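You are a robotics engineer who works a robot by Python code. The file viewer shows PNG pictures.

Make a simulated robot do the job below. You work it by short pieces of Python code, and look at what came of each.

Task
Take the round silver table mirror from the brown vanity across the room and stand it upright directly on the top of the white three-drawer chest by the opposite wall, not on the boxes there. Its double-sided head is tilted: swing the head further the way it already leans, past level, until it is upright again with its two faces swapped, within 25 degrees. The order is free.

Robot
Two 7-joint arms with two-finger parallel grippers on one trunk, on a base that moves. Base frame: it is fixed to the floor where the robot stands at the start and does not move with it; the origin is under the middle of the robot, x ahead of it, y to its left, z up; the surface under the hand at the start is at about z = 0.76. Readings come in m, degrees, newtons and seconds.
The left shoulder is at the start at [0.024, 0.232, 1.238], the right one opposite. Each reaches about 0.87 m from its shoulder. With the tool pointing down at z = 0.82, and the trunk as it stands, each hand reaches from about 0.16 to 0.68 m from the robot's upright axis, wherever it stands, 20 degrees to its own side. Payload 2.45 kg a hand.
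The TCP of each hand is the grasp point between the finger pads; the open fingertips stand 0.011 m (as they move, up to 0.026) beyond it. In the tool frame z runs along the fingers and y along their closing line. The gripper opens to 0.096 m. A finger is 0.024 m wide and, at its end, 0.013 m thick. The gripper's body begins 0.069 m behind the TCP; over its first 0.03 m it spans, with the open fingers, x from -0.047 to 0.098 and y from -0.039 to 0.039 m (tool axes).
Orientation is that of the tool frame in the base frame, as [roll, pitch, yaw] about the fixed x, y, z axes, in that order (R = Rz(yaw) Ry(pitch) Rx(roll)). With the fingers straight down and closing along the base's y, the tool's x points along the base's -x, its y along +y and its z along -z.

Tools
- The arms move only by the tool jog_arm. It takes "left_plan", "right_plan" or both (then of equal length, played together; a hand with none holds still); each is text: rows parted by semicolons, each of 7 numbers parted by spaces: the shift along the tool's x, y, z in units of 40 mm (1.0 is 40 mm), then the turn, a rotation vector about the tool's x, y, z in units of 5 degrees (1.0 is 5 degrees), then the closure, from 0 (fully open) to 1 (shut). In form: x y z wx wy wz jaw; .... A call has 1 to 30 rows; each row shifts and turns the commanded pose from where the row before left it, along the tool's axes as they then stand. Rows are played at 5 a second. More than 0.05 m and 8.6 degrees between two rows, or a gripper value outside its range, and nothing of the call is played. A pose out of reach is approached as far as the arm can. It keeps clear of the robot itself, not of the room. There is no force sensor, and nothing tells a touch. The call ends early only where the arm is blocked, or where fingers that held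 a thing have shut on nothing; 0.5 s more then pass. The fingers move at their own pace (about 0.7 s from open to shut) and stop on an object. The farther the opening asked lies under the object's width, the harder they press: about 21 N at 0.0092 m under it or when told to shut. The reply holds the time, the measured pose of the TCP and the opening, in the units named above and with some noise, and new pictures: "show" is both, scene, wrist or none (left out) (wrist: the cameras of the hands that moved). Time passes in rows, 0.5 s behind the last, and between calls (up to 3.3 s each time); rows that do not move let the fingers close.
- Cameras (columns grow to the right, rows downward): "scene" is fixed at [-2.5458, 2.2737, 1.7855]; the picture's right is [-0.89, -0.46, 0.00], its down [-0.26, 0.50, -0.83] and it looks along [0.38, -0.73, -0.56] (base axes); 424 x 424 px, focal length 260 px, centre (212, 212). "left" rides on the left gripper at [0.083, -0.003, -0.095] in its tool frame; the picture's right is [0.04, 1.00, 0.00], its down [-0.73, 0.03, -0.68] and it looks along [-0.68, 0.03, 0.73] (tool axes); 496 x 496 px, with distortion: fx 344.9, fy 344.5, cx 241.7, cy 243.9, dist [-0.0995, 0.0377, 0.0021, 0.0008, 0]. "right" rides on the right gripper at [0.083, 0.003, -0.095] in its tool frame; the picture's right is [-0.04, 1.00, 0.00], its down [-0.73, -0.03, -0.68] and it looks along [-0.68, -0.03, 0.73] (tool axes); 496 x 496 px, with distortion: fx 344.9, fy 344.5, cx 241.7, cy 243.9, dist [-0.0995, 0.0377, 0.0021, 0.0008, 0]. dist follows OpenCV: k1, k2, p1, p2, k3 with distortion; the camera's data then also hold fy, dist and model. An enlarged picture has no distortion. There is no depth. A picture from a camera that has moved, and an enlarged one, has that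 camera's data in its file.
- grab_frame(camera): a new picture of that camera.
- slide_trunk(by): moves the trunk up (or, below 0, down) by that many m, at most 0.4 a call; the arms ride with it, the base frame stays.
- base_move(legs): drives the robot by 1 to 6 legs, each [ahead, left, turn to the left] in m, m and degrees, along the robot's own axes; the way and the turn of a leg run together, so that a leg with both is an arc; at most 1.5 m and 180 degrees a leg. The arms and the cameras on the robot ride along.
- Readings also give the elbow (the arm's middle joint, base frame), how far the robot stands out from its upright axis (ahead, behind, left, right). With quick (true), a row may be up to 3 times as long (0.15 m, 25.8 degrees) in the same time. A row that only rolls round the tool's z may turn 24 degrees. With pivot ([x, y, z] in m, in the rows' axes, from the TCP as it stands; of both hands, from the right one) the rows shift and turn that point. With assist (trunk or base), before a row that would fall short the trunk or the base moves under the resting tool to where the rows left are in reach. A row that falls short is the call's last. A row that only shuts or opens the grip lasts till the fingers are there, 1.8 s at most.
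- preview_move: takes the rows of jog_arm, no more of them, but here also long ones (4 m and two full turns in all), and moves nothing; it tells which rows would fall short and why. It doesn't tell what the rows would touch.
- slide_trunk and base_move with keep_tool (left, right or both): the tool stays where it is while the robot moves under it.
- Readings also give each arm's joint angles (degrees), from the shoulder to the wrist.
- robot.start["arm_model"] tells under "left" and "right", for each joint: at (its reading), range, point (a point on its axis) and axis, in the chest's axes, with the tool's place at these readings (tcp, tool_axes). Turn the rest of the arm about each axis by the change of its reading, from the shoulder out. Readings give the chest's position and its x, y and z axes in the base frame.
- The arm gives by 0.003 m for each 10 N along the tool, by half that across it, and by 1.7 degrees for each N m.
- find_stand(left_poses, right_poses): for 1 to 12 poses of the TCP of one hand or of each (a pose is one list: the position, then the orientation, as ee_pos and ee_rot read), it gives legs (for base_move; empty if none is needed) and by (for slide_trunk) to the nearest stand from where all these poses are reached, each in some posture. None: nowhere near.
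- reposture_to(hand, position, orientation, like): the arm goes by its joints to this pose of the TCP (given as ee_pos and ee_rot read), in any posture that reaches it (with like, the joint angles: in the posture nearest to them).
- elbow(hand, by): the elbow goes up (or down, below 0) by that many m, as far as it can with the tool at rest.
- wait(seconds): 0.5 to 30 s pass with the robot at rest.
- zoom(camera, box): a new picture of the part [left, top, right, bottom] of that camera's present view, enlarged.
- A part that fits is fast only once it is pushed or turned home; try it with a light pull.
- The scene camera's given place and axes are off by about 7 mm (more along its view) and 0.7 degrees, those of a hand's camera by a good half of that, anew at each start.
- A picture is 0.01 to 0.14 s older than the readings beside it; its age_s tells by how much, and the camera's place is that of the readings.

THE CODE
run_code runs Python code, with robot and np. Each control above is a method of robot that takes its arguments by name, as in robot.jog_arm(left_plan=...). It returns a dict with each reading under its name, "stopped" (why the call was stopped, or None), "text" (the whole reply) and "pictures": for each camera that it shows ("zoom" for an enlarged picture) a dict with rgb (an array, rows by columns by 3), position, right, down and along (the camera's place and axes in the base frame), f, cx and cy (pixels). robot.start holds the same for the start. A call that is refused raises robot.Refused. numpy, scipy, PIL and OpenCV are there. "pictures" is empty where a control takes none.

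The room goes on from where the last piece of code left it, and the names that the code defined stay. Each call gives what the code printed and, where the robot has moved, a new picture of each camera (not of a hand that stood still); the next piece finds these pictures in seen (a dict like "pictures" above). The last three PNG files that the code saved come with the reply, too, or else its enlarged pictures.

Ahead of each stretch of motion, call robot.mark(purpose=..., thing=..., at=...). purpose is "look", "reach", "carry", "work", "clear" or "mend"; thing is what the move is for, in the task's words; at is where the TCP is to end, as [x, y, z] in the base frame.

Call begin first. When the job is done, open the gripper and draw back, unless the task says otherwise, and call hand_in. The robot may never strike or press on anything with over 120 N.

Request:
begin()

```text
The code runs in /workdir/runs/start0.
time: 0.0
left_ee_pos: [0.3602, 0.5015, 1.3101]
left_ee_rot: [-179.9, -0.2, 180.0]
left_width: 0.0961
left_joint angles: [0.0, 120.6, 19.0, 89.8, 121.7, -105.3, 9.7]
left_elbow: [0.0548, 0.5234, 1.4217]
right_ee_pos: [0.3134, 0.0229, 1.3097]
right_ee_rot: [-179.8, -0.1, -179.9]
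right_width: 0.0961
right_joint angles: [120.6, 13.2, -72.8, 99.7, -56.2, 106.0, -84.0]
right_elbow: [0.3112, -0.2831, 1.4137]
trunk travel left (down, up): [-0.405, 0.162]
robot x, y, heading: [0.0016, -0.0027, -0.1]
stands out: [0.408, 0.276, 0.599, 0.341]
chest position: [0.0064, 0.0028, 1.2375]
chest axes: [[0.9998, -0.0001, -0.02], [0.0, 1.0, -0.0028], [0.02, 0.0028, 0.9998]]
at 0 s; pictures: scene, right, left
```

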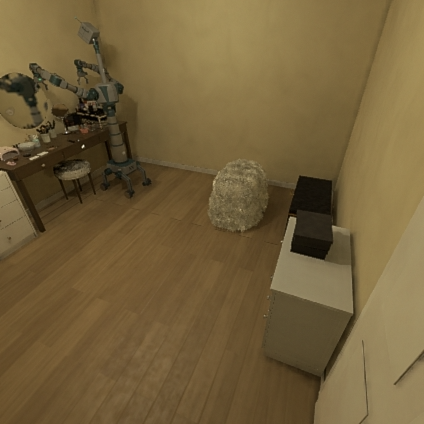

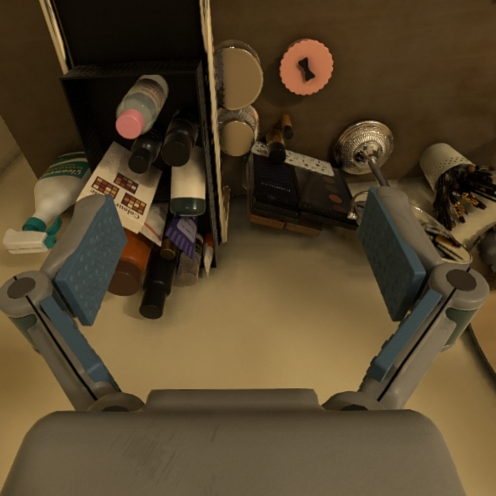

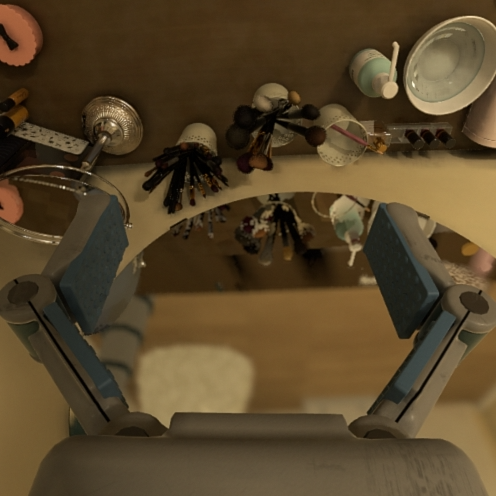

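```python
import json
print(robot.start.keys())
print(robot.start['text'])
print(robot.start['arm_model'])
for k,p in robot.start['pictures'].items():
    print(k,{a:b for a,b in p.items() if a!='rgb'})
z=robot.zoom(camera='scene',box=[0,30,160,190])
z=robot.zoom(camera='left',box=[0,80,200,280])
z=robot.zoom(camera='right',box=[296,100,496,300])
```

```text
dict_keys(['stopped', 'text', 'time', 'left_ee_pos', 'left_ee_rot', 'left_width', 'left_joint angles', 'left_elbow', 'right_ee_pos', 'right_ee_rot', 'right_width', 'right_joint angles', 'right_elbow', 'trunk travel left (down, up)', 'robot x, y, heading', 'stands out', 'chest position', 'chest axes', 'pictures', 'arm_model'])
time: 0.0
left_ee_pos: [0.3602, 0.5015, 1.3101]
left_ee_rot: [-179.9, -0.2, 180.0]
left_width: 0.0961
left_joint angles: [0.0, 120.6, 19.0, 89.8, 121.7, -105.3, 9.7]
left_elbow: [0.0548, 0.5234, 1.4217]
right_ee_pos: [0.3134, 0.0229, 1.3097]
right_ee_rot: [-179.8, -0.1, -179.9]
right_width: 0.0961
right_joint angles: [120.6, 13.2, -72.8, 99.7, -56.2, 106.0, -84.0]
right_elbow: [0.3112, -0.2831, 1.4137]
trunk travel left (down, up): [-0.405, 0.162]
robot x, y, heading: [0.0016, -0.0027, -0.1]
stands out: [0.408, 0.276, 0.599, 0.341]
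chest position: [0.0064, 0.0028, 1.2375]
chest axes: [[0.9998, -0.0001, -0.02], [0.0, 1.0, -0.0028], [0.02, 0.0028, 0.9998]]
{'left': {'at': [-0.01, 120.57, 19.03, 89.82, 121.68, -105.33, 9.7], 'range': [[-66.0, 170.0], [-23.0, 147.0], [-147.0, 147.0], [2.0, 144.0], [-164.0, 164.0], [-115.0, 115.0], [-172.0, 172.0]], 'point': [[0.0164, 0.1579, 0.0017], [0.0164, 0.2289, 0.0019], [0.0163, 0.3174, 0.0545], [0.0446, 0.5188, 0.1858], [0.1403, 0.5284, 0.2302], [0.3438, 0.4931, 0.2915], [0.345, 0.4933, 0.2365]], 'axis': [[0.0001, -1.0, -0.0028], [1.0, 0.0, 0.0028], [0.0014, -0.8596, -0.511], [0.3282, 0.4831, -0.8117], [-0.9446, 0.1639, -0.2844], [-0.1686, -0.9856, -0.0078], [-0.0218, -0.0042, 0.9998]], 'slides': [False, False, False, False, False, False, False], 'tcp': [0.3483, 0.4939, 0.0849], 'tool_axes': [[-0.9998, 0.0003, -0.0218], [0.0002, 1.0, 0.0042], [0.0218, 0.0042, -0.9998]]}, 'right': {'at': [120.63, 13.17, -72.82, 99.74, -56.17, 106.01, -84.0], 'range': [[-66.0, 170.0], [-23.0, 147.0], [-147.0, 147.0], [2.0, 144.0], [-164.0, 164.0], [-115.0, 115.0], [-172.0, 172.0]], 'point': [[0.0164, -0.1649, 0.0008], [0.0164, -0.2359, 0.0006], [0.1026, -0.2595, 0.0518], [0.3046, -0.2862, 0.1826], [0.3191, -0.1916, 0.2276], [0.2961, 0.0141, 0.2876], [0.2973, 0.0144, 0.2326]], 'axis': [[0.0001, -1.0, -0.0028], [0.512, 0.0025, -0.859], [0.8364, -0.2291, 0.4979], [-0.5469, -0.2898, 0.7854], [-0.1064, 0.9546, 0.2782], [-0.9943, -0.1044, -0.0221], [0.0217, 0.0047, -0.9998]], 'slides': [False, False, False, False, False, False, False], 'tcp': [0.3006, 0.0151, 0.081], 'tool_axes': [[-0.9998, 0.0002, -0.0217], [0.0001, 1.0, 0.0047], [0.0217, 0.0047, -0.9998]]}}
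scene {'position': array([-2.5458,  2.2737,  1.7855]), 'right': array([-0.8859, -0.4639,  0.    ]), 'down': array([-0.2612,  0.4988, -0.8264]), 'along': array([ 0.3834, -0.7321, -0.5631]), 'f': 260.1, 'cx': 212.0, 'cy': 212.0, 'age_s': 0.072}
right {'position': array([0.2295, 0.0255, 1.4045]), 'right': array([ 0.0413,  0.9992, -0.0019]), 'down': array([ 0.7343, -0.0291,  0.6782]), 'along': array([ 0.6777, -0.0295, -0.7348]), 'f': 344.9, 'cx': 241.7, 'cy': 243.9, 'fy': 344.5, 'dist': array([-0.0995,  0.0377,  0.0021,  0.0008,  0.    ]), 'model': 'radial', 'age_s': 0.022}
left {'position': array([0.2785, 0.4981, 1.4051]), 'right': array([-0.0392,  0.9992, -0.0025]), 'down': array([0.7329, 0.0304, 0.6796]), 'along': array([ 0.6791,  0.0248, -0.7336]), 'f': 344.9, 'cx': 241.7, 'cy': 243.9, 'fy': 344.5, 'dist': array([-0.0995,  0.0377,  0.0021,  0.0008,  0.    ]), 'model': 'radial', 'age_s': 0.045}
at 0 s; pictures: 002_zoom.png, 003_zoom.png, 004_zoom.png
```

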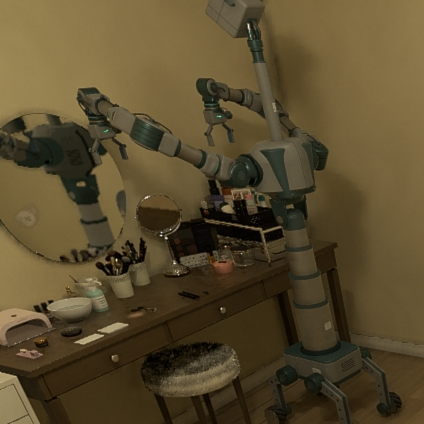

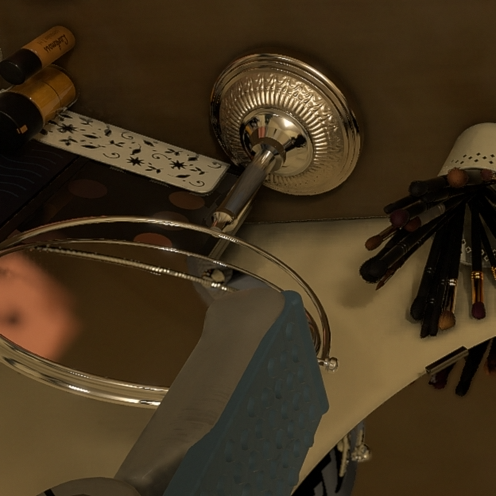

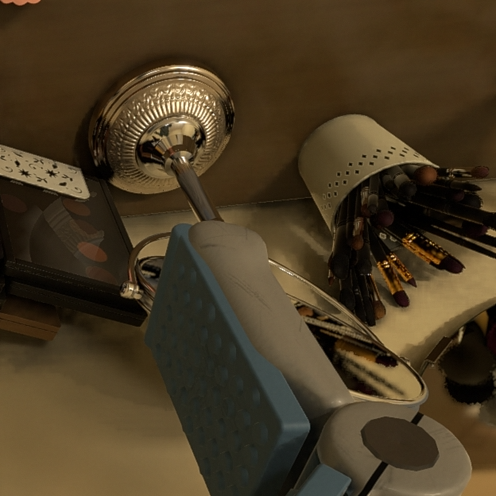

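```python
Z={}
Z['s1']=robot.zoom(camera='scene',box=[40,95,85,140])['pictures']['zoom']
Z['s2']=robot.zoom(camera='scene',box=[230,170,430-6,364+16])['pictures']['zoom']
Z['s3']=robot.zoom(camera='scene',box=[0,100,170,270])['pictures']['zoom']
for k,p in Z.items(): print(k,p['rgb'].shape,{a:b for a,b in p.items() if a!='rgb'})
```

```text
s1 (424, 424, 3) {'position': array([-2.5458,  2.2737,  1.7855]), 'right': array([-0.8859, -0.4639,  0.    ]), 'down': array([-0.2612,  0.4988, -0.8264]), 'along': array([ 0.3834, -0.7321, -0.5631]), 'f': 2450.5, 'cx': 1620.6, 'cy': 1102.4, 'age_s': 0.072}
s2 (424, 424, 3) {'position': array([-2.5458,  2.2737,  1.7855]), 'right': array([-0.8859, -0.4639,  0.    ]), 'down': array([-0.2612,  0.4988, -0.8264]), 'along': array([ 0.3834, -0.7321, -0.5631]), 'f': 525.1, 'cx': -4.0, 'cy': 84.8, 'age_s': 0.072}
s3 (424, 424, 3) {'position': array([-2.5458,  2.2737,  1.7855]), 'right': array([-0.8859, -0.4639,  0.    ]), 'down': array([-0.2612,  0.4988, -0.8264]), 'along': array([ 0.3834, -0.7321, -0.5631]), 'f': 648.7, 'cx': 528.8, 'cy': 279.3, 'age_s': 0.072}
at 0 s; pictures: 005_zoom.png, 006_zoom.png, 007_zoom.png
```

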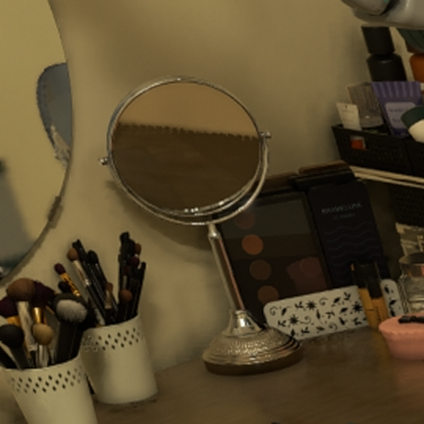

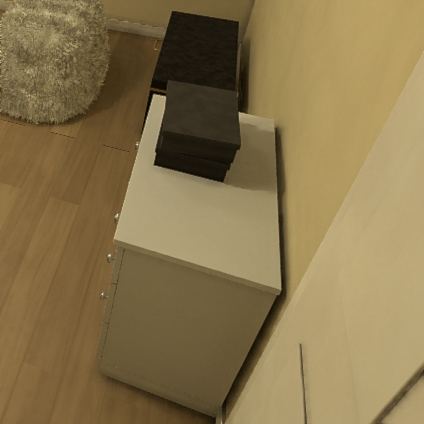

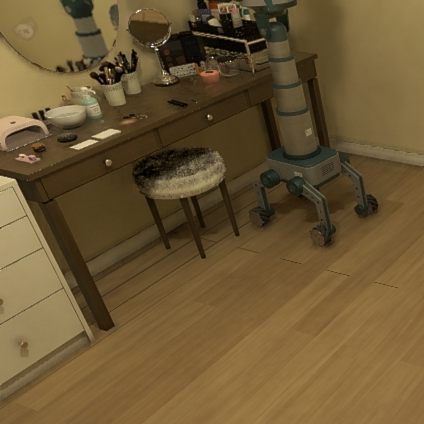

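```python
import cv2
from PIL import Image
from scipy.spatial.transform import Rotation as Rot
def ray(p,u,v):
    if 'dist' in p and p['dist'] is not None:
        K=np.array([[p['f'],0,p['cx']],[0,p.get('fy',p['f']),p['cy']],[0,0,1]])
        x,y=cv2.undistortPoints(np.array([[[u,v]]],float),K,np.array(p['dist']))[0,0]
    else:
        x=(u-p['cx'])/p['f']; y=(v-p['cy'])/p.get('fy',p['f'])
    d=x*np.array(p['right'])+y*np.array(p['down'])+np.array(p['along'])
    return np.array(p['position']),d/np.linalg.norm(d)
def tri(*obs):
    A=np.zeros((3,3));b=np.zeros(3);R=[]
    for p,u,v in obs:
        o,d=ray(p,u,v);M=np.eye(3)-np.outer(d,d);A+=M;b+=M@o;R.append((o,M))
    X=np.linalg.solve(A,b)
    return X,[round(float(np.linalg.norm(M@(X-o))),4) for o,M in R]
def onz(p,u,v,z):
    o,d=ray(p,u,v);return o+d*(z-o[2])/d[2]
def proj(p,X):
    X=np.atleast_2d(X)-np.array(p['position'])
    c=np.stack([X@np.array(p['right']),X@np.array(p['down']),X@np.array(p['along'])],1)
    x=c[:,0]/c[:,2];y=c[:,1]/c[:,2]
    if p.get('dist') is not None:
        k1,k2,p1,p2,k3=p['dist'];r2=x*x+y*y;s=1+k1*r2+k2*r2**2+k3*r2**3
        x,y=x*s+2*p1*x*y+p2*(r2+2*x*x),y*s+p1*(r2+2*y*y)+2*p2*x*y
    return np.stack([p['f']*x+p['cx'],p.get('fy',p['f'])*y+p['cy']],1)
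np.set_printoptions(precision=4,suppress=True)
Z['l1']=robot.zoom(camera='left',box=[0,80,200,280])['pictures']['zoom']
Z['r1']=robot.zoom(camera='right',box=[296,100,496,300])['pictures']['zoom']
Z['l2']=robot.zoom(camera='left',box=[0,140,140,280])['pictures']['zoom']
Z['r2']=robot.zoom(camera='right',box=[340,160,480,300])['pictures']['zoom']
Z['s4']=robot.zoom(camera='scene',box=[46,98,74,126])['pictures']['zoom']
for k in ['l2','r2','s4']:
    Image.fromarray(Z[k]['rgb']).resize((992,992),Image.LANCZOS).save(k+'.png')
print(tri((Z['l1'],265,152),(Z['r1'],177,160),(Z['s1'],240,312)))
print(tri((Z['l1'],265,152),(Z['r1'],177,160)))
print(tri((Z['l1'],331,365),(Z['s1'],103,161)))
print(tri((Z['r1'],127,291),(Z['s1'],268,135)))
```

```text
(array([0.5537, 0.2536, 0.8333]), [0.006, 0.0019, 0.0047])
(array([0.5593, 0.2556, 0.8235]), [0.0009, 0.0009])
(array([0.5842, 0.3499, 1.0421]), [0.005, 0.005])
(array([0.5189, 0.1591, 1.041 ]), [0.0005, 0.0005])
at 0 s; pictures: l2.png, r2.png, s4.png
```

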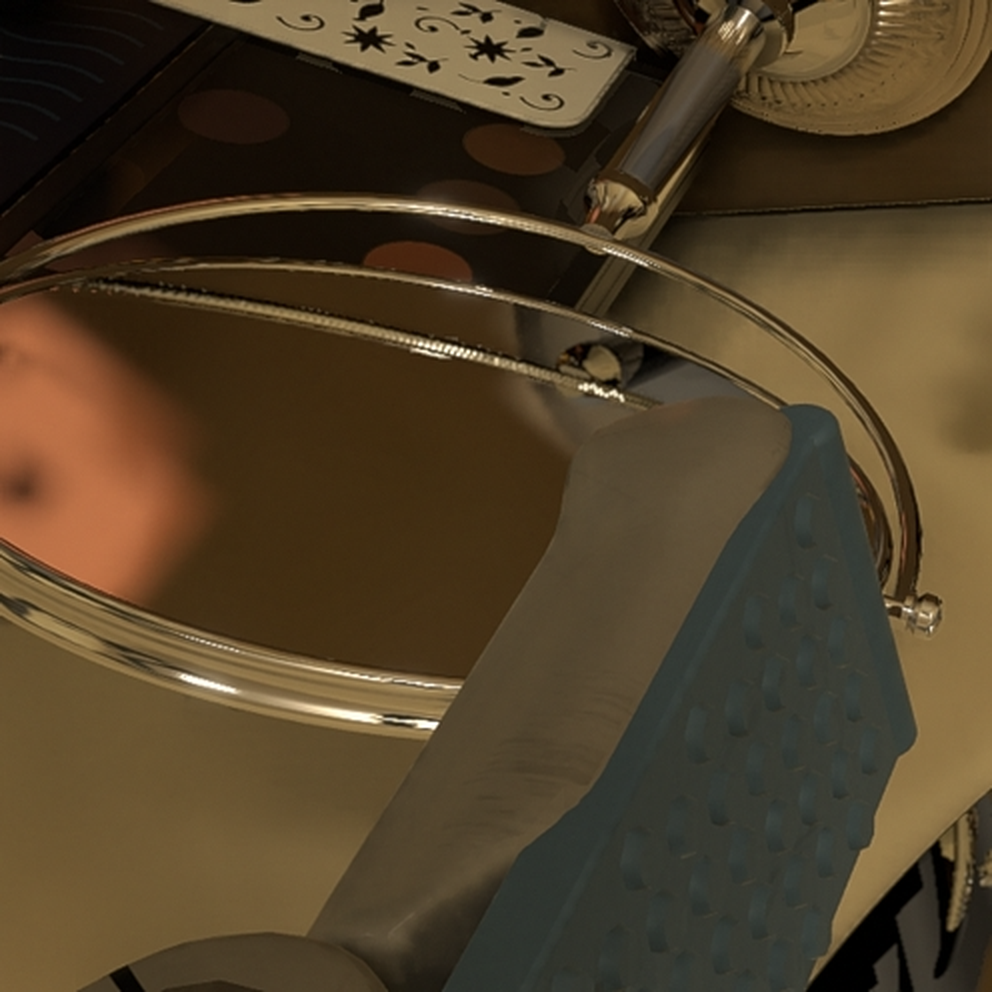

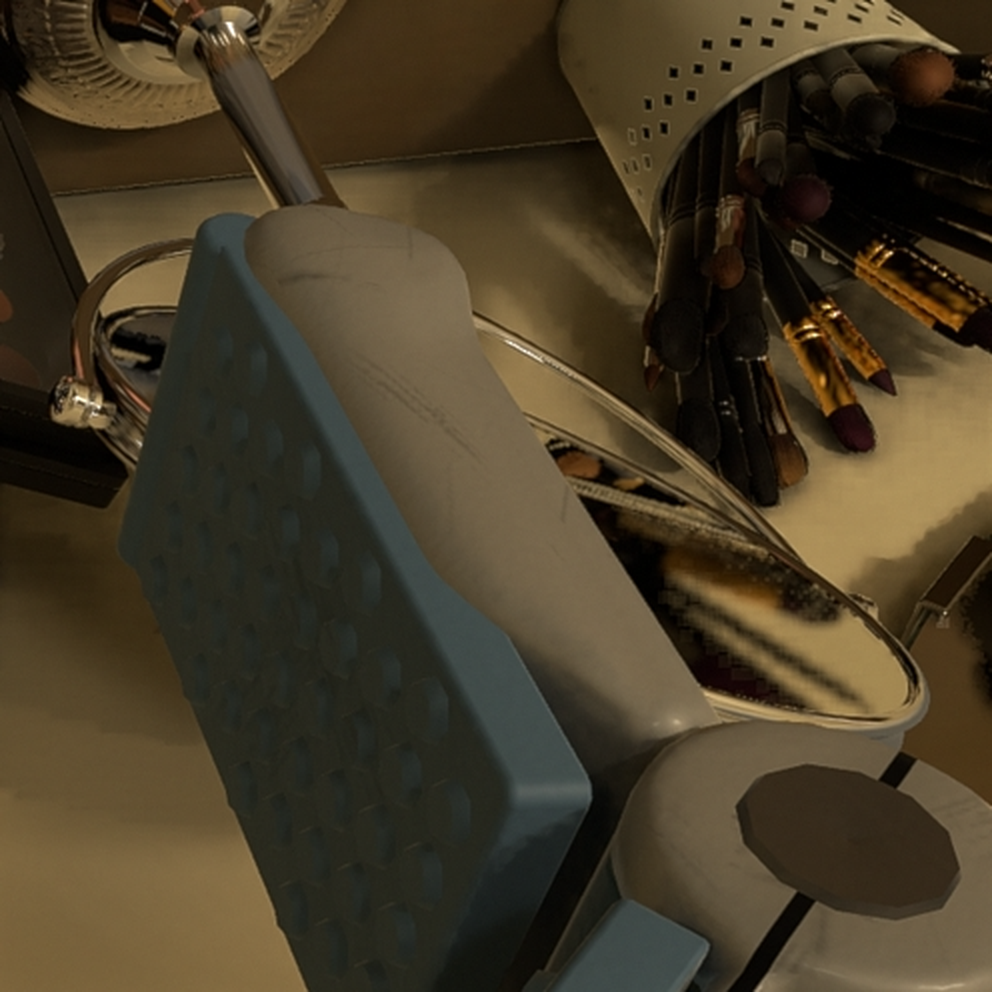

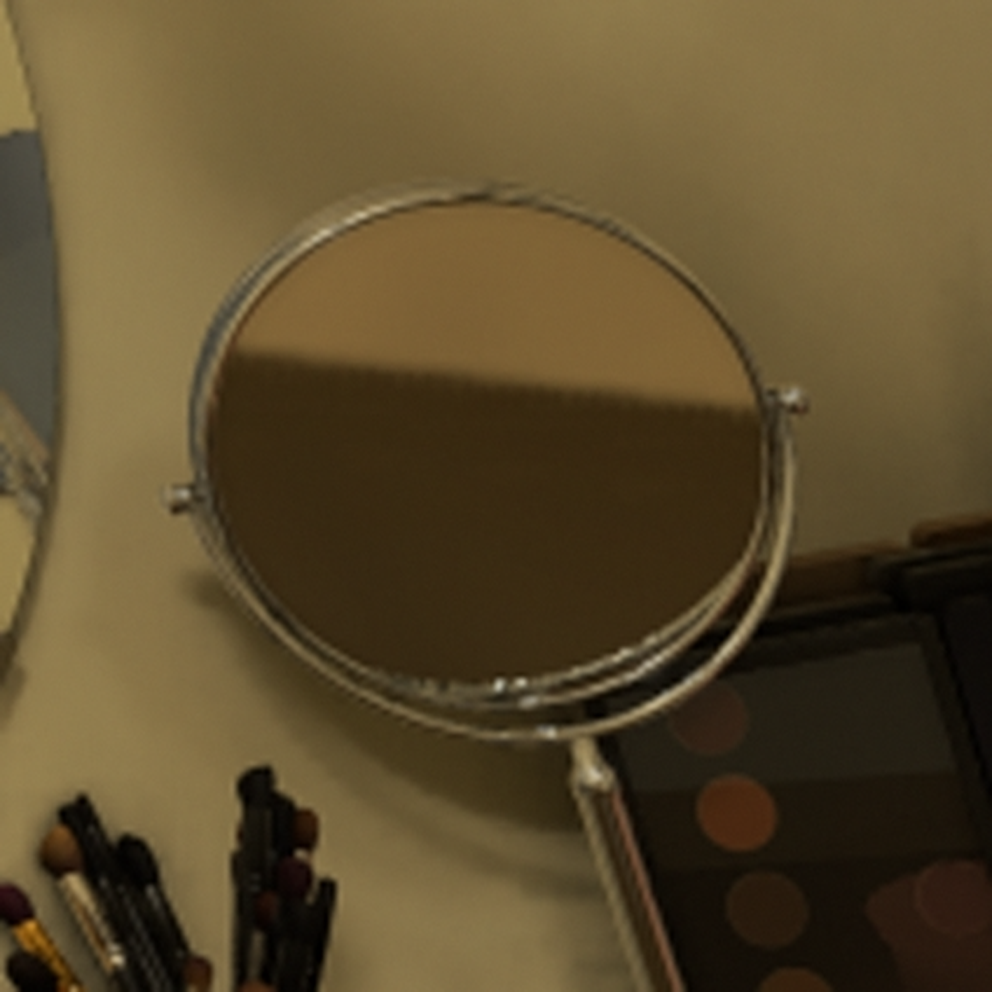

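```python
from scipy.optimize import least_squares
def circ(C,a,b,R,n=720,lo=0,hi=2*np.pi):
    t=np.linspace(lo,hi,n);return C+R*(np.outer(np.cos(t),a)+np.outer(np.sin(t),b))
def dcurve(p,pts,curve):
    q=proj(p,curve);out=[]
    for u in pts:
        A=q[:-1];B=q[1:];d=B-A;t=np.clip(((u-A)*d).sum(1)/(d*d).sum(1),0,1)
        out.append(np.min(np.linalg.norm(A+t[:,None]*d-u,axis=1)))
    return np.array(out)
S=424/992
gl_l=np.array([(0,540),(100,590),(200,628),(300,657),(400,675),(450,679),(100,275),(200,269),(300,272),(400,284),(500,305),(600,335),(700,376)])/2
yk_l=np.array([(10,268),(150,220),(330,201),(450,211),(595,243),(750,315),(850,400),(905,500)])/2
gl_r=np.array([(710,690),(800,712),(870,717),(912,695),(890,645),(830,595)])/2
yk_r=np.array([(185,246),(120,262),(84,320),(480,322),(600,392),(700,468)])/2
gl_s=np.array([(480,203),(350,230),(260,310),(212,430),(235,550),(300,630),(765,450),(740,340),(660,255),(570,213),(750,550)])*S
yk_s=np.array([(230,580),(330,675),(440,725),(545,733),(660,705),(750,630),(788,520)])*S
def model(x):
    x0,y0,h,psi,th,Rg,Ry,K,t,du,dv=x
    a=np.array([np.sin(psi),np.cos(psi),0]);n=np.array([-np.cos(psi),np.sin(psi),0]);ez=np.array([0,0,1.])
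    C=np.array([x0,y0,h]);up=np.cos(th)*ez+np.sin(th)*n;nf=np.cos(th)*n-np.sin(th)*ez
    return C,a,n,up,nf,circ(C+t*nf,a,up,Rg),circ(C,a,-ez,Ry,360,0,np.pi)
def res(x):
    C,a,n,up,nf,G,Y=model(x);K=x[7];off=x[9:11]
    r=[dcurve(Z['l2'],gl_l,G),dcurve(Z['l2'],yk_l,Y),dcurve(Z['r2'],gl_r,G),dcurve(Z['r2'],yk_r,Y),dcurve(Z['s4'],gl_s+off,G),dcurve(Z['s4'],yk_s+off,Y)]
    r+=[proj(Z['l2'],C+K*a)[0]-np.array([922,615])/2,proj(Z['r2'],C-K*a)[0]-np.array([72,402])/2,proj(Z['s4'],C+K*a)[0]-np.array([178,497])*S-off,proj(Z['s4'],C-K*a)[0]-np.array([793,400])*S-off]
    st=np.array([[x[0],x[1],z] for z in np.linspace(.78,.96,20)])
    r+=[dcurve(Z['l2'],np.array([(735,30),(620,190)])/2,st),dcurve(Z['r2'],np.array([(222,45),(300,195)])/2,st),off/30]
    return np.concatenate(r)
s=least_squares(res,[.556,.255,1.04,.33,.3,.085,.098,.103,.005,0,0],x_scale=[.01]*3+[.1,.1]+[.01]*4+[10,10])
print(s.x,np.degrees(s.x[3:5]),np.sqrt(np.mean(s.fun**2)),s.fun.round(1))
MX=s.x.copy()
C,a,n,up,nf,G,Y=model(MX)
for k in ['l1','r1','s1']:
    im=cv2.resize(Z[k]['rgb'],None,fx=2,fy=2)
    off=MX[9:11]*Z[k]['f']/Z['s4']['f'] if k[0]=='s' else 0
    for cu,col in((G,(0,255,0)),(Y,(255,0,0)),(circ(np.array([MX[0],MX[1],.77]),np.array([1,0,0]),np.array([0,1,0]),.06),(0,255,255))):
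        cv2.polylines(im,[((proj(Z[k],cu)-off)*2).astype(np.int32)],False,col,1)
    for zz in np.arange(.76,.97,.02):
        q=((proj(Z[k],[MX[0],MX[1],zz])-off)[0]*2).astype(int);cv2.circle(im,tuple(q),2,(255,0,255),-1);cv2.putText(im,'%.2f'%zz,(q[0]+25,q[1]),0,.4,(255,255,255))
    Image.fromarray(im).save('o'+k+'.png')
```

```text
[ 0.561   0.2563  1.0321  0.3405  0.2786  0.0864  0.0931  0.0991  0.0038
 -9.3471 12.4518] [19.5095 15.9615] 2.70360039912725 [ 1.2  0.9  2.2  4.1  4.7  4.1  0.9  0.4  0.4  0.2  0.5  1.2  1.7  3.
  3.5  3.3  4.   3.5  3.4  2.   1.5  5.3  4.7  5.2  3.   2.2  2.4  5.7
  7.9  2.6  2.8  2.   1.2  1.3  0.6  3.   1.   1.   1.1  2.   1.4  0.9
  0.2  0.2  1.1  0.1  0.4  1.9  0.8  0.3  1.3 -1.1 -3.1 -0.3  6.7 -3.1
  0.6  2.5  0.2  2.4  0.1  3.3  0.8 -0.3  0.4]
at 0 s; pictures: ol1.png, or1.png, os1.png
```

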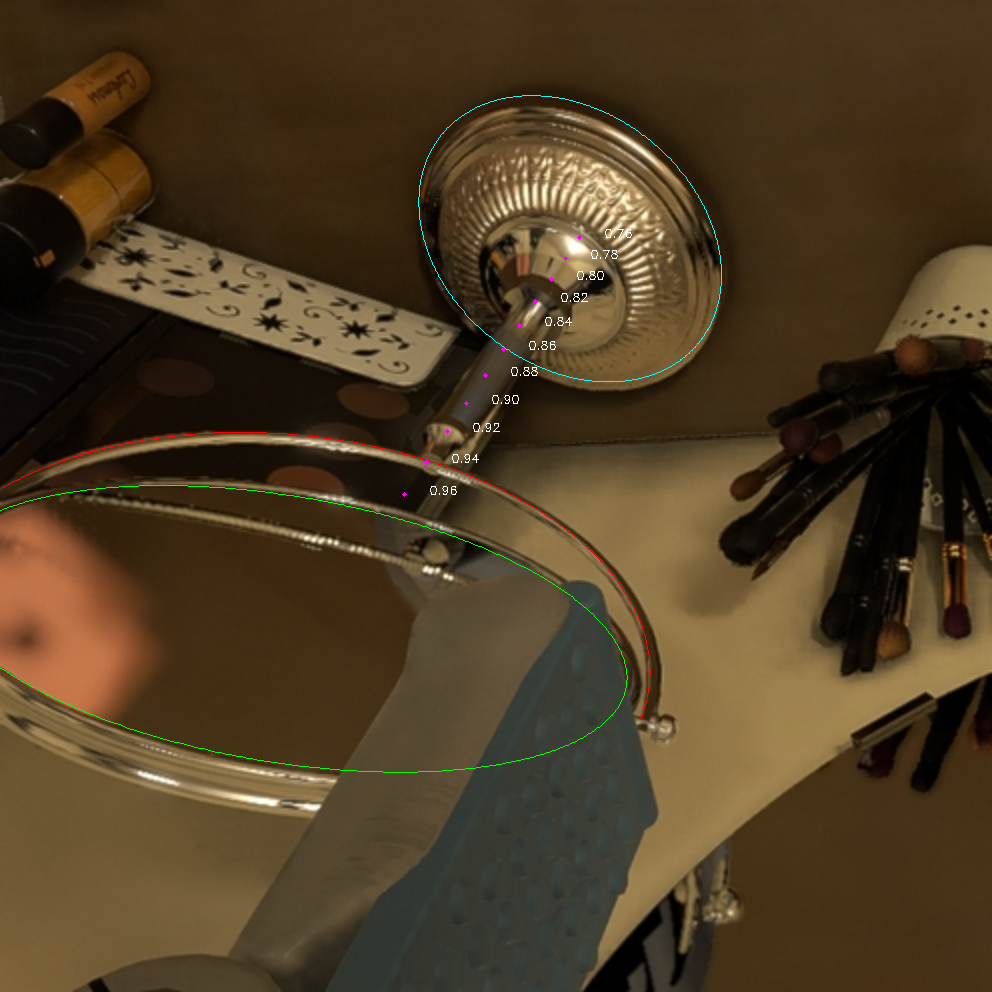

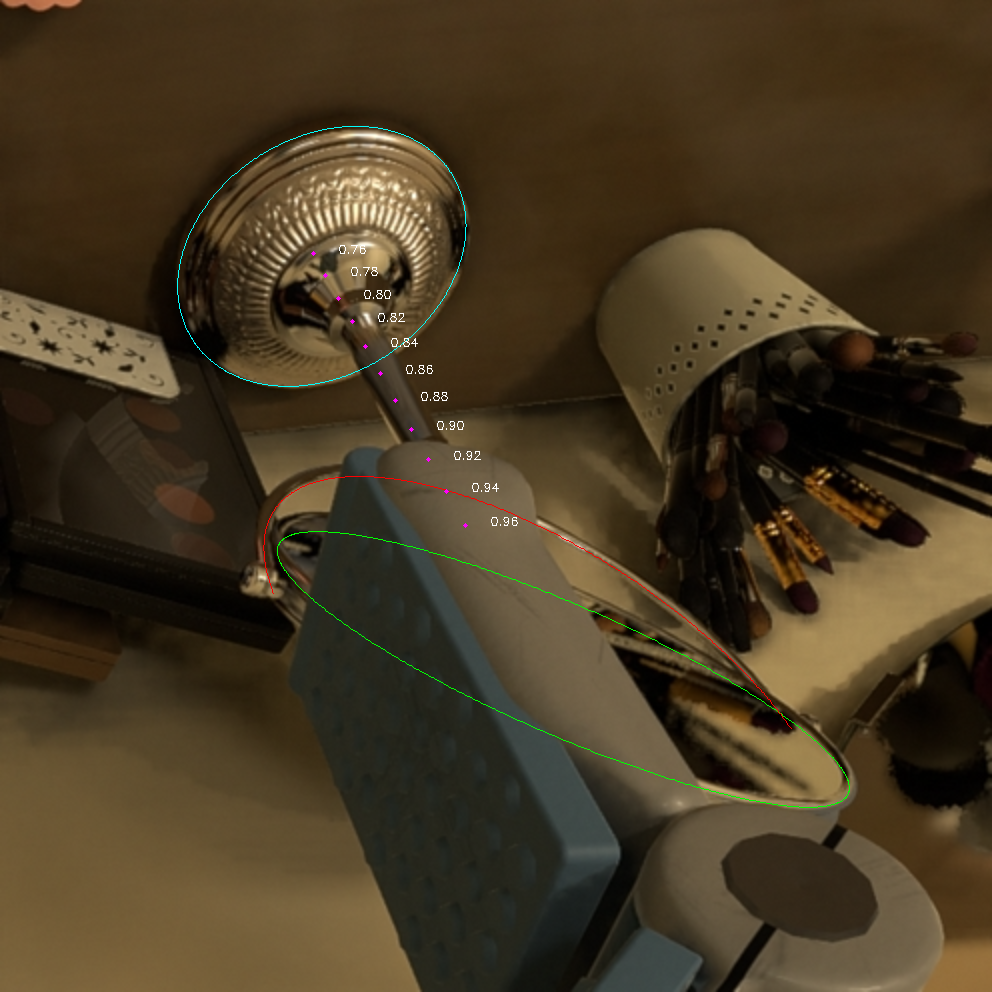

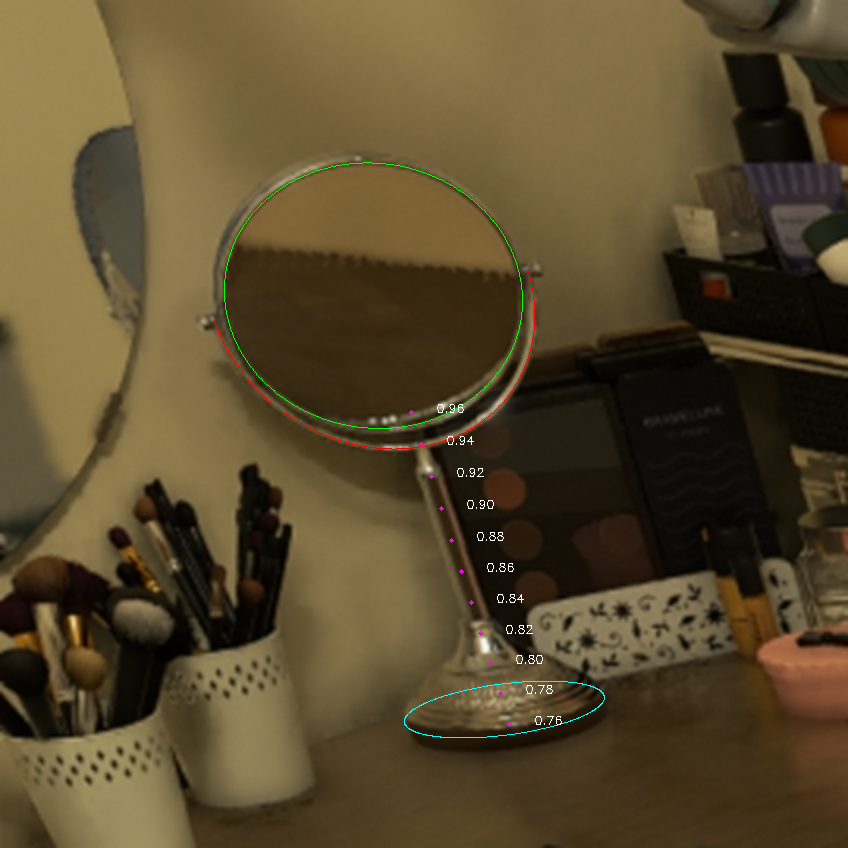

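```python
P=robot.start['pictures']
print('chest floor corner',onz(Z['s2'],100,372,0),onz(Z['s2'],217,417,0))
for h in (.6,.65,.7,.75,.8):
    print(h,[onz(Z['s2'],*q,h)[:2] for q in [(115,239),(281,290),(274,119),(153,94),(155,166),(224,182)]])
print('pouf',[onz(P['scene'],*q,0)[:2] for q in [(212,224),(232,232),(256,226)]],[onz(P['scene'],*q,.4)[:2] for q in [(214,180),(268,185),(243,159),(240,195)]])
print('stool',[onz(Z['s3'],*q,0)[:2] for q in [(168,249),(204,258),(238,236),(203,227)]])
print('wheels',[onz(Z['s3'],*q,0)[:2] for q in [(262,226),(323,246),(366,216)]])
print('vanity',[onz(Z['s3'],*q,.76)[:2] for q in [(27,177),(317,56)]])
print('puff',tri((P['right'],306,68),(P['left'],6,35)))
print('bottle1',tri((P['right'],285,134),(Z['l1'],10,70)))
print('bottle2',onz(P['right'],277,135,.76),onz(P['right'],277,157,.86))
print('jars',onz(P['right'],238,77,.86),onz(P['right'],263,77,.86),onz(P['right'],237,137,.86))
print('wall',onz(Z['l1'],320,220,.76),onz(Z['r1'],260,202,.76))
print('cup',tri((P['right'],440,160),(P['left'],198,135)))
Z['s5']=robot.zoom(camera='scene',box=[55,85,125,155])['pictures']['zoom']
Z['r3']=robot.zoom(camera='right',box=[150,0,400,250])['pictures']['zoom']
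Z['s6']=robot.zoom(camera='scene',box=[25,50,95,120])['pictures']['zoom']
for k in ['s5','r3','s6']:
    Image.fromarray(Z[k]['rgb']).resize((848,848),Image.LANCZOS).save(k+'.png')
```

```text
chest floor corner [-2.4313  1.3042  0.    ] [-2.8002  1.2678  0.    ]
0.6 [array([-2.3899,  1.2574]), array([-2.8127,  1.2181]), array([-2.743 ,  0.4574]), array([-2.3119,  0.5043]), array([-2.4175,  0.9088]), array([-2.6279,  0.8811])]
0.65 [array([-2.3965,  1.3003]), array([-2.8015,  1.2626]), array([-2.7347,  0.534 ]), array([-2.3218,  0.5789]), array([-2.4229,  0.9664]), array([-2.6245,  0.9398])]
0.7 [array([-2.4031,  1.3432]), array([-2.7902,  1.3071]), array([-2.7264,  0.6106]), array([-2.3316,  0.6535]), array([-2.4283,  1.0239]), array([-2.621 ,  0.9985])]
0.75 [array([-2.4097,  1.386 ]), array([-2.7789,  1.3517]), array([-2.7181,  0.6872]), array([-2.3415,  0.7282]), array([-2.4338,  1.0815]), array([-2.6175,  1.0573])]
0.8 [array([-2.4162,  1.4289]), array([-2.7677,  1.3962]), array([-2.7097,  0.7638]), array([-2.3514,  0.8028]), array([-2.4392,  1.1391]), array([-2.6141,  1.116 ])]
pouf [array([-1.443 ,  0.1679]), array([-1.7047,  0.1954]), array([-1.9008, -0.0294])] [array([-1.3186, -0.1195]), array([-1.9078, -0.2916]), array([-1.3838, -0.847 ]), array([-1.7154,  0.0566])]
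stool [array([0.4782, 0.5805]), array([0.2377, 0.554 ]), array([0.2592, 0.3142]), array([0.5089, 0.3341])]
wheels [array([0.2277, 0.1742]), array([-0.2213,  0.1801]), array([-0.2098, -0.1849])]
vanity [array([0.0841, 1.2029]), array([ 0.2608, -0.4953])]
puff (array([0.3964, 0.1238, 0.7992]), [0.0013, 0.0013])
bottle1 (array([0.5016, 0.0901, 0.8267]), [0.0021, 0.0021])
bottle2 [0.532  0.0818 0.76  ] [0.5265 0.0741 0.86  ]
jars [0.3881 0.0122 0.86  ] [0.3896 0.0499 0.86  ] [0.4861 0.0058 0.86  ]
wall [0.6548 0.2633 0.76  ] [0.6411 0.3673 0.76  ]
cup (array([0.5818, 0.4222, 0.7748]), [0.0051, 0.0051])
at 0 s; pictures: s5.png, r3.png, s6.png
```

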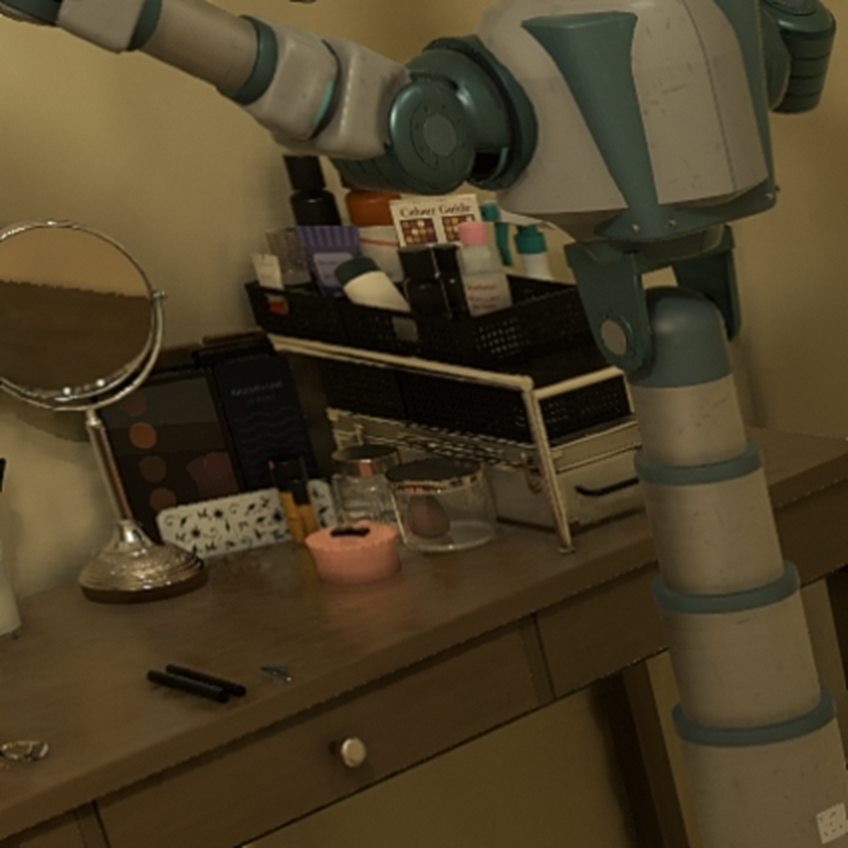

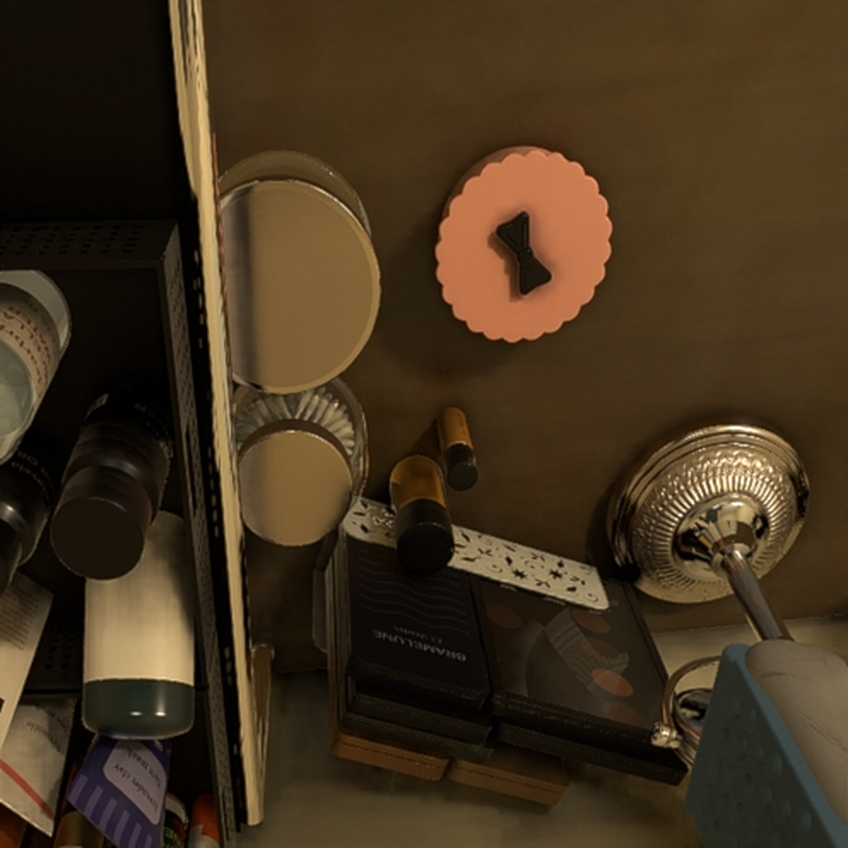

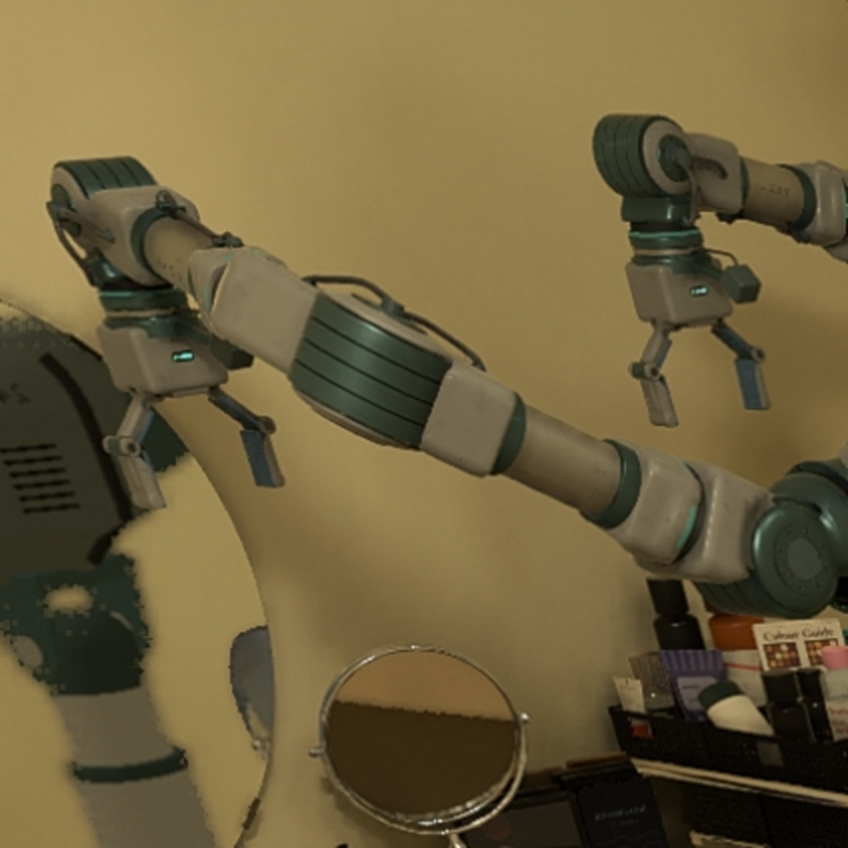

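```python
from scipy.spatial.transform import Slerp
from scipy.interpolate import CubicSpline, PchipInterpolator
st=robot.start
def pose(r,h): return np.array(r[h+'_ee_pos']),Rot.from_euler('xyz',r[h+'_ee_rot'],degrees=True)
def toolR(yaw,pitch):
    # fingers point at azimuth yaw, pitch below level; camera side underneath
    y,p=np.radians([yaw,pitch]);z=np.array([np.cos(p)*np.cos(y),np.cos(p)*np.sin(y),-np.sin(p)]);yy=np.array([-np.sin(y),np.cos(y),0])
    return Rot.from_matrix(np.stack([np.cross(yy,z),yy,z],1))
def rows(p0,R0,PP,RR,JJ):
    out=[];p,R=p0,R0;mx=[0,0]
    for q,Q,j in zip(PP,RR,JJ):
        d=R.inv().apply(q-p);w=np.degrees((R.inv()*Q).as_rotvec())
        mx=[max(mx[0],np.linalg.norm(d)),max(mx[1],np.linalg.norm(w))]
        out.append(' '.join('%.4f'%v for v in [*(d/.04),*(w/5),j]));p,R=q,Q
    print('rows',len(out),'max step',np.round(mx,3))
    return '; '.join(out)
def ease(n,e=.25):
    t=np.linspace(0,1,401);v=np.minimum(1,np.minimum(t,1-t)/e+.05);s=np.cumsum(v);s=(s-s[0])/(s[-1]-s[0])
    return np.interp(np.arange(1,n+1)/n,t,s)
def bez(pts,s):
    from math import comb
    pts=np.array(pts,float);n=len(pts)-1
    return sum(comb(n,i)*((1-s)**(n-i)*s**i)[:,None]*pts[i] for i in range(n+1))
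def sl(R0,R1,s): return Slerp([0,1],Rot.concatenate([R0,R1]))(np.clip(s,0,1))
def show(r):
    print(r['text'])
Rg=toolR(-28,20);G0=np.array([.561,.256,.862]);dg=Rg.apply([0,0,1])
pre=G0-.075*dg
p0,R0=pose(st,'left');s=ease(18)
PP=bez([p0,[.37,.43,1.08],pre-.09*dg,pre],s)
plan=rows(p0,R0,PP,sl(R0,Rg,s/.9),.35*np.clip(s*1.5,0,1))
print(PP)
print(robot.preview_move(left_plan=plan))
```

```text
rows 18 max step [0.047 5.969]
[[0.3606 0.4989 1.3019]
 [0.3616 0.4928 1.283 ]
 [0.3636 0.483  1.2539]
 [0.3671 0.4692 1.2156]
 [0.3724 0.4523 1.1721]
 [0.379  0.4349 1.1308]
 [0.3867 0.4175 1.0922]
 [0.3955 0.4001 1.0563]
 [0.4054 0.383  1.0235]
 [0.4163 0.3664 0.9937]
 [0.4281 0.3505 0.9671]
 [0.4408 0.3356 0.9439]
 [0.4544 0.3217 0.9241]
 [0.4686 0.3092 0.9082]
 [0.481  0.3    0.8977]
 [0.4903 0.2939 0.8918]
 [0.4963 0.2904 0.8887]
 [0.4988 0.2891 0.8877]]
{'stopped': None, 'text': 'every row is in reach', 'every row is in reach': '', 'pictures': {}}
at 0 s; pictures: scene
```

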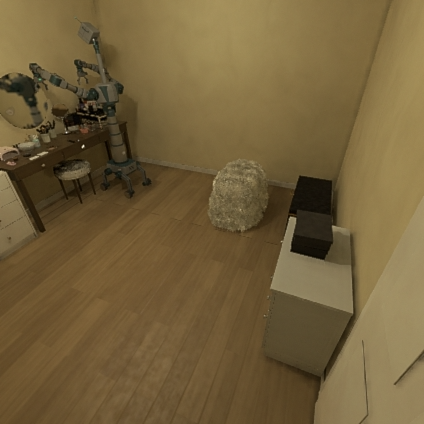

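```python
robot.mark(purpose='reach',thing='round silver table mirror',at=G0.tolist())
st=robot.jog_arm(left_plan=plan,show='both');show(st)
Z['a']=robot.zoom(camera='scene',box=[45,85,115,155])['pictures']['zoom']
print(proj(st['pictures']['left'],[G0,G0+[0,0,.06],C]))
```

```text
time: 4.7
left_ee_pos: [0.4995, 0.288, 0.889]
left_ee_rot: [179.8, 70.1, 151.6]
left_width: 0.0637
left_joint angles: [-7.5, 29.0, 2.8, 108.9, 65.0, -35.9, -37.8]
left_elbow: [0.0082, 0.4003, 0.936]
right_ee_pos: [0.3134, 0.0227, 1.3099]
right_ee_rot: [-179.8, -0.1, -179.9]
right_width: 0.0961
right_joint angles: [120.6, 12.9, -72.9, 99.5, -56.2, 106.1, -84.0]
right_elbow: [0.3151, -0.2809, 1.4151]
left joints allow a turn about the tool's z of: [300.0, -250.0]
trunk travel left (down, up): [-0.405, 0.162]
robot x, y, heading: [0.0016, -0.0027, -0.1]
stands out: [0.542, 0.276, 0.47, 0.341]
chest position: [0.0067, 0.0017, 1.2378]
chest axes: [[0.9998, -0.0001, -0.0199], [0.0, 1.0, -0.0018], [0.0199, 0.0018, 0.9998]]
[[242.0504 136.1861]
 [238.2665 241.8332]
 [233.798  383.4452]]
at 5 s; pictures: scene, left, 019_zoom.png
```

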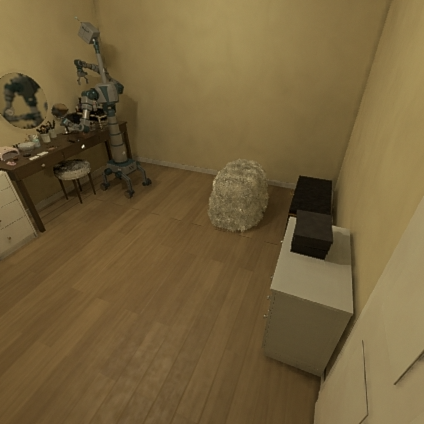

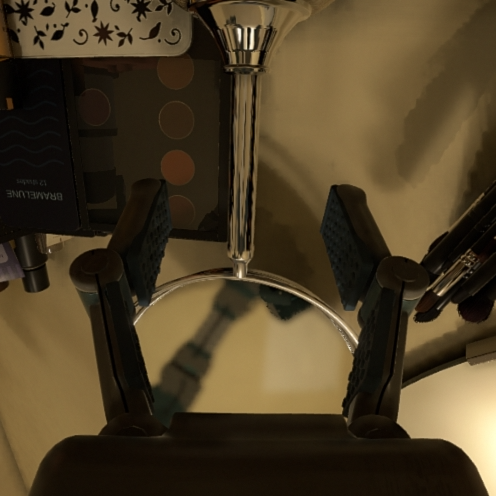

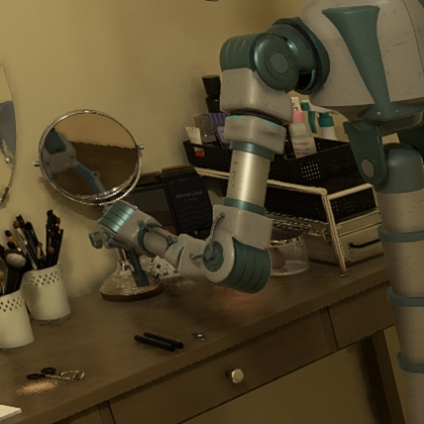

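```python
L1=st['pictures']['left']
print(tri((L1,246.5,69),(Z['l1'],267,149),(Z['r1'],176,158)))
print(tri((L1,239.5,277),(Z['l2'],596/2,242/2)))
for z in (.83,.86,.9,.92):
    print(z,proj(L1,[.561,.257,z]))
print('dia',27/345*.16)
Z['r4']=robot.zoom(camera='right',box=[296,20,496,220])['pictures']['zoom']
```

```text
(array([0.5565, 0.2571, 0.827 ]), [0.0033, 0.0018, 0.004])
(array([0.5598, 0.259 , 0.9438]), [0.0007, 0.0007])
0.83 [[246.2688  70.5157]]
0.86 [[243.8996 132.4108]]
0.9 [[241.1268 205.9801]]
0.92 [[239.8968 239.0142]]
dia 0.012521739130434783
at 5 s; pictures: 021_zoom.png
```

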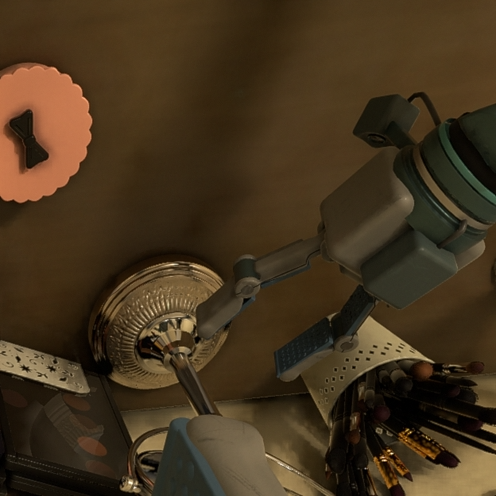

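```python
G0=np.array([.559,.258,.865])
p0,R0=pose(st,'left');s=ease(6)
PP=list(bez([p0,G0],s));RR=list(sl(R0,Rg,s));JJ=list(.35+.2*s)
PP+=[G0]*2;RR+=[Rg]*2;JJ+=[.7,1]
st=robot.jog_arm(left_plan=rows(p0,R0,PP,RR,JJ),show='both');show(st)
Z['a']=robot.zoom(camera='scene',box=[40,95,85,140])['pictures']['zoom']
Z['r5']=robot.zoom(camera='right',box=[296,60,496,260])['pictures']['zoom']
```

```text
rows 8 max step [0.015 0.053]
time: 7.2
left_ee_pos: [0.5598, 0.257, 0.8663]
left_ee_rot: [179.7, 70.2, 151.5]
left_width: 0.0136
left_joint angles: [3.7, 24.5, -4.5, 97.0, 62.0, -34.0, -39.8]
left_elbow: [0.0681, 0.3729, 0.9237]
right_ee_pos: [0.3133, 0.0225, 1.3099]
right_ee_rot: [-179.8, -0.1, -179.9]
right_width: 0.0961
right_joint angles: [120.7, 12.9, -72.9, 99.5, -56.1, 106.1, -83.9]
right_elbow: [0.3133, -0.2803, 1.4145]
left joints allow a turn about the tool's z of: [330.0, -220.0]
trunk travel left (down, up): [-0.405, 0.162]
robot x, y, heading: [0.0016, -0.0027, -0.1]
stands out: [0.594, 0.276, 0.441, 0.341]
chest position: [0.007, 0.0013, 1.2378]
chest axes: [[0.9998, -0.0001, -0.0201], [0.0, 1.0, -0.0014], [0.0201, 0.0014, 0.9998]]
at 7 s; pictures: scene, left, 023_zoom.png, 024_zoom.png
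```

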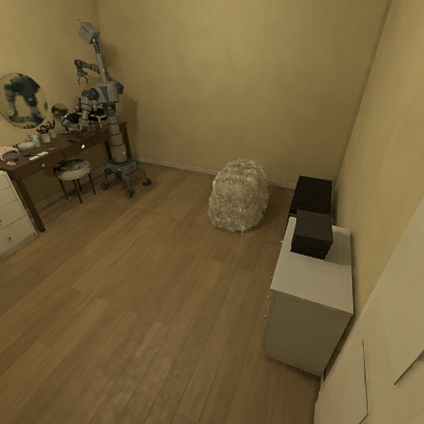

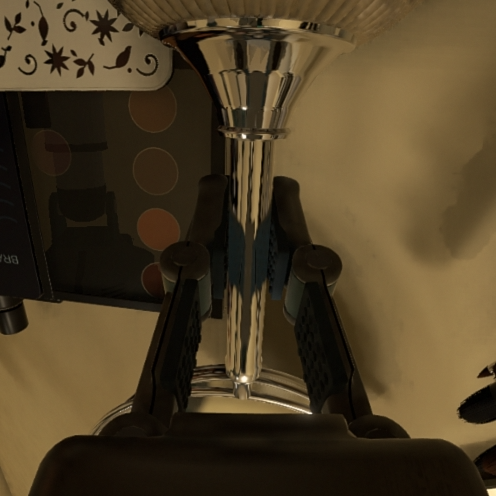

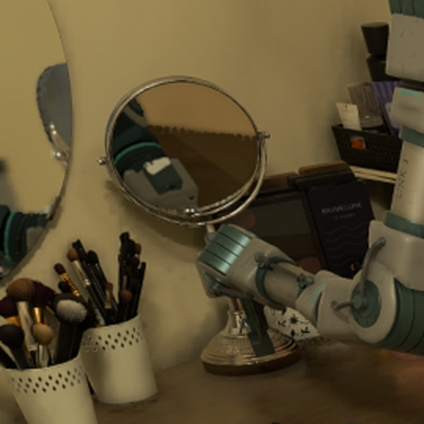

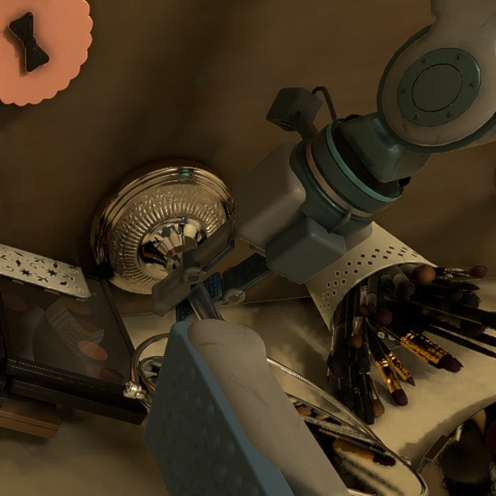

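```python
Lg=st['pictures']['left'];pg,Rgm=pose(st,'left')
robot.mark(purpose='carry',thing='round silver table mirror',at=[-2.53,1.14,.77])
s=ease(8)
PP=bez([pg,pg+[-.005,.003,.06],[.48,.26,.945]],s)
st=robot.jog_arm(left_plan=rows(pg,Rgm,PP,[Rgm]*8,[1]*8),show='both');show(st)
Z['a']=robot.zoom(camera='scene',box=[40,85,100,145])['pictures']['zoom']
Z['r6']=robot.grab_frame(camera='right')['pictures']['right']
```

```text
rows 8 max step [0.021 0.   ]
time: 9.2
left_ee_pos: [0.4788, 0.2607, 0.9444]
left_ee_rot: [180.0, 70.1, 152.6]
left_width: 0.0136
left_joint angles: [-9.1, 26.4, 5.3, 121.8, 52.8, -43.8, -24.0]
left_elbow: [-0.004, 0.3878, 0.9305]
right_ee_pos: [0.3139, 0.023, 1.3097]
right_ee_rot: [-179.8, -0.2, -179.9]
right_width: 0.0961
right_joint angles: [120.7, 12.9, -72.8, 99.5, -56.1, 106.1, -84.0]
right_elbow: [0.3129, -0.2828, 1.4156]
left joints allow a turn about the tool's z of: [300.0, -190.0]
trunk travel left (down, up): [-0.405, 0.162]
robot x, y, heading: [0.0016, -0.0027, -0.1]
stands out: [0.514, 0.276, 0.459, 0.341]
chest position: [0.008, 0.0029, 1.237]
chest axes: [[0.9998, -0.0001, -0.0208], [0.0001, 1.0, -0.0023], [0.0208, 0.0023, 0.9998]]
at 9 s; pictures: scene, left, 027_zoom.png
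```

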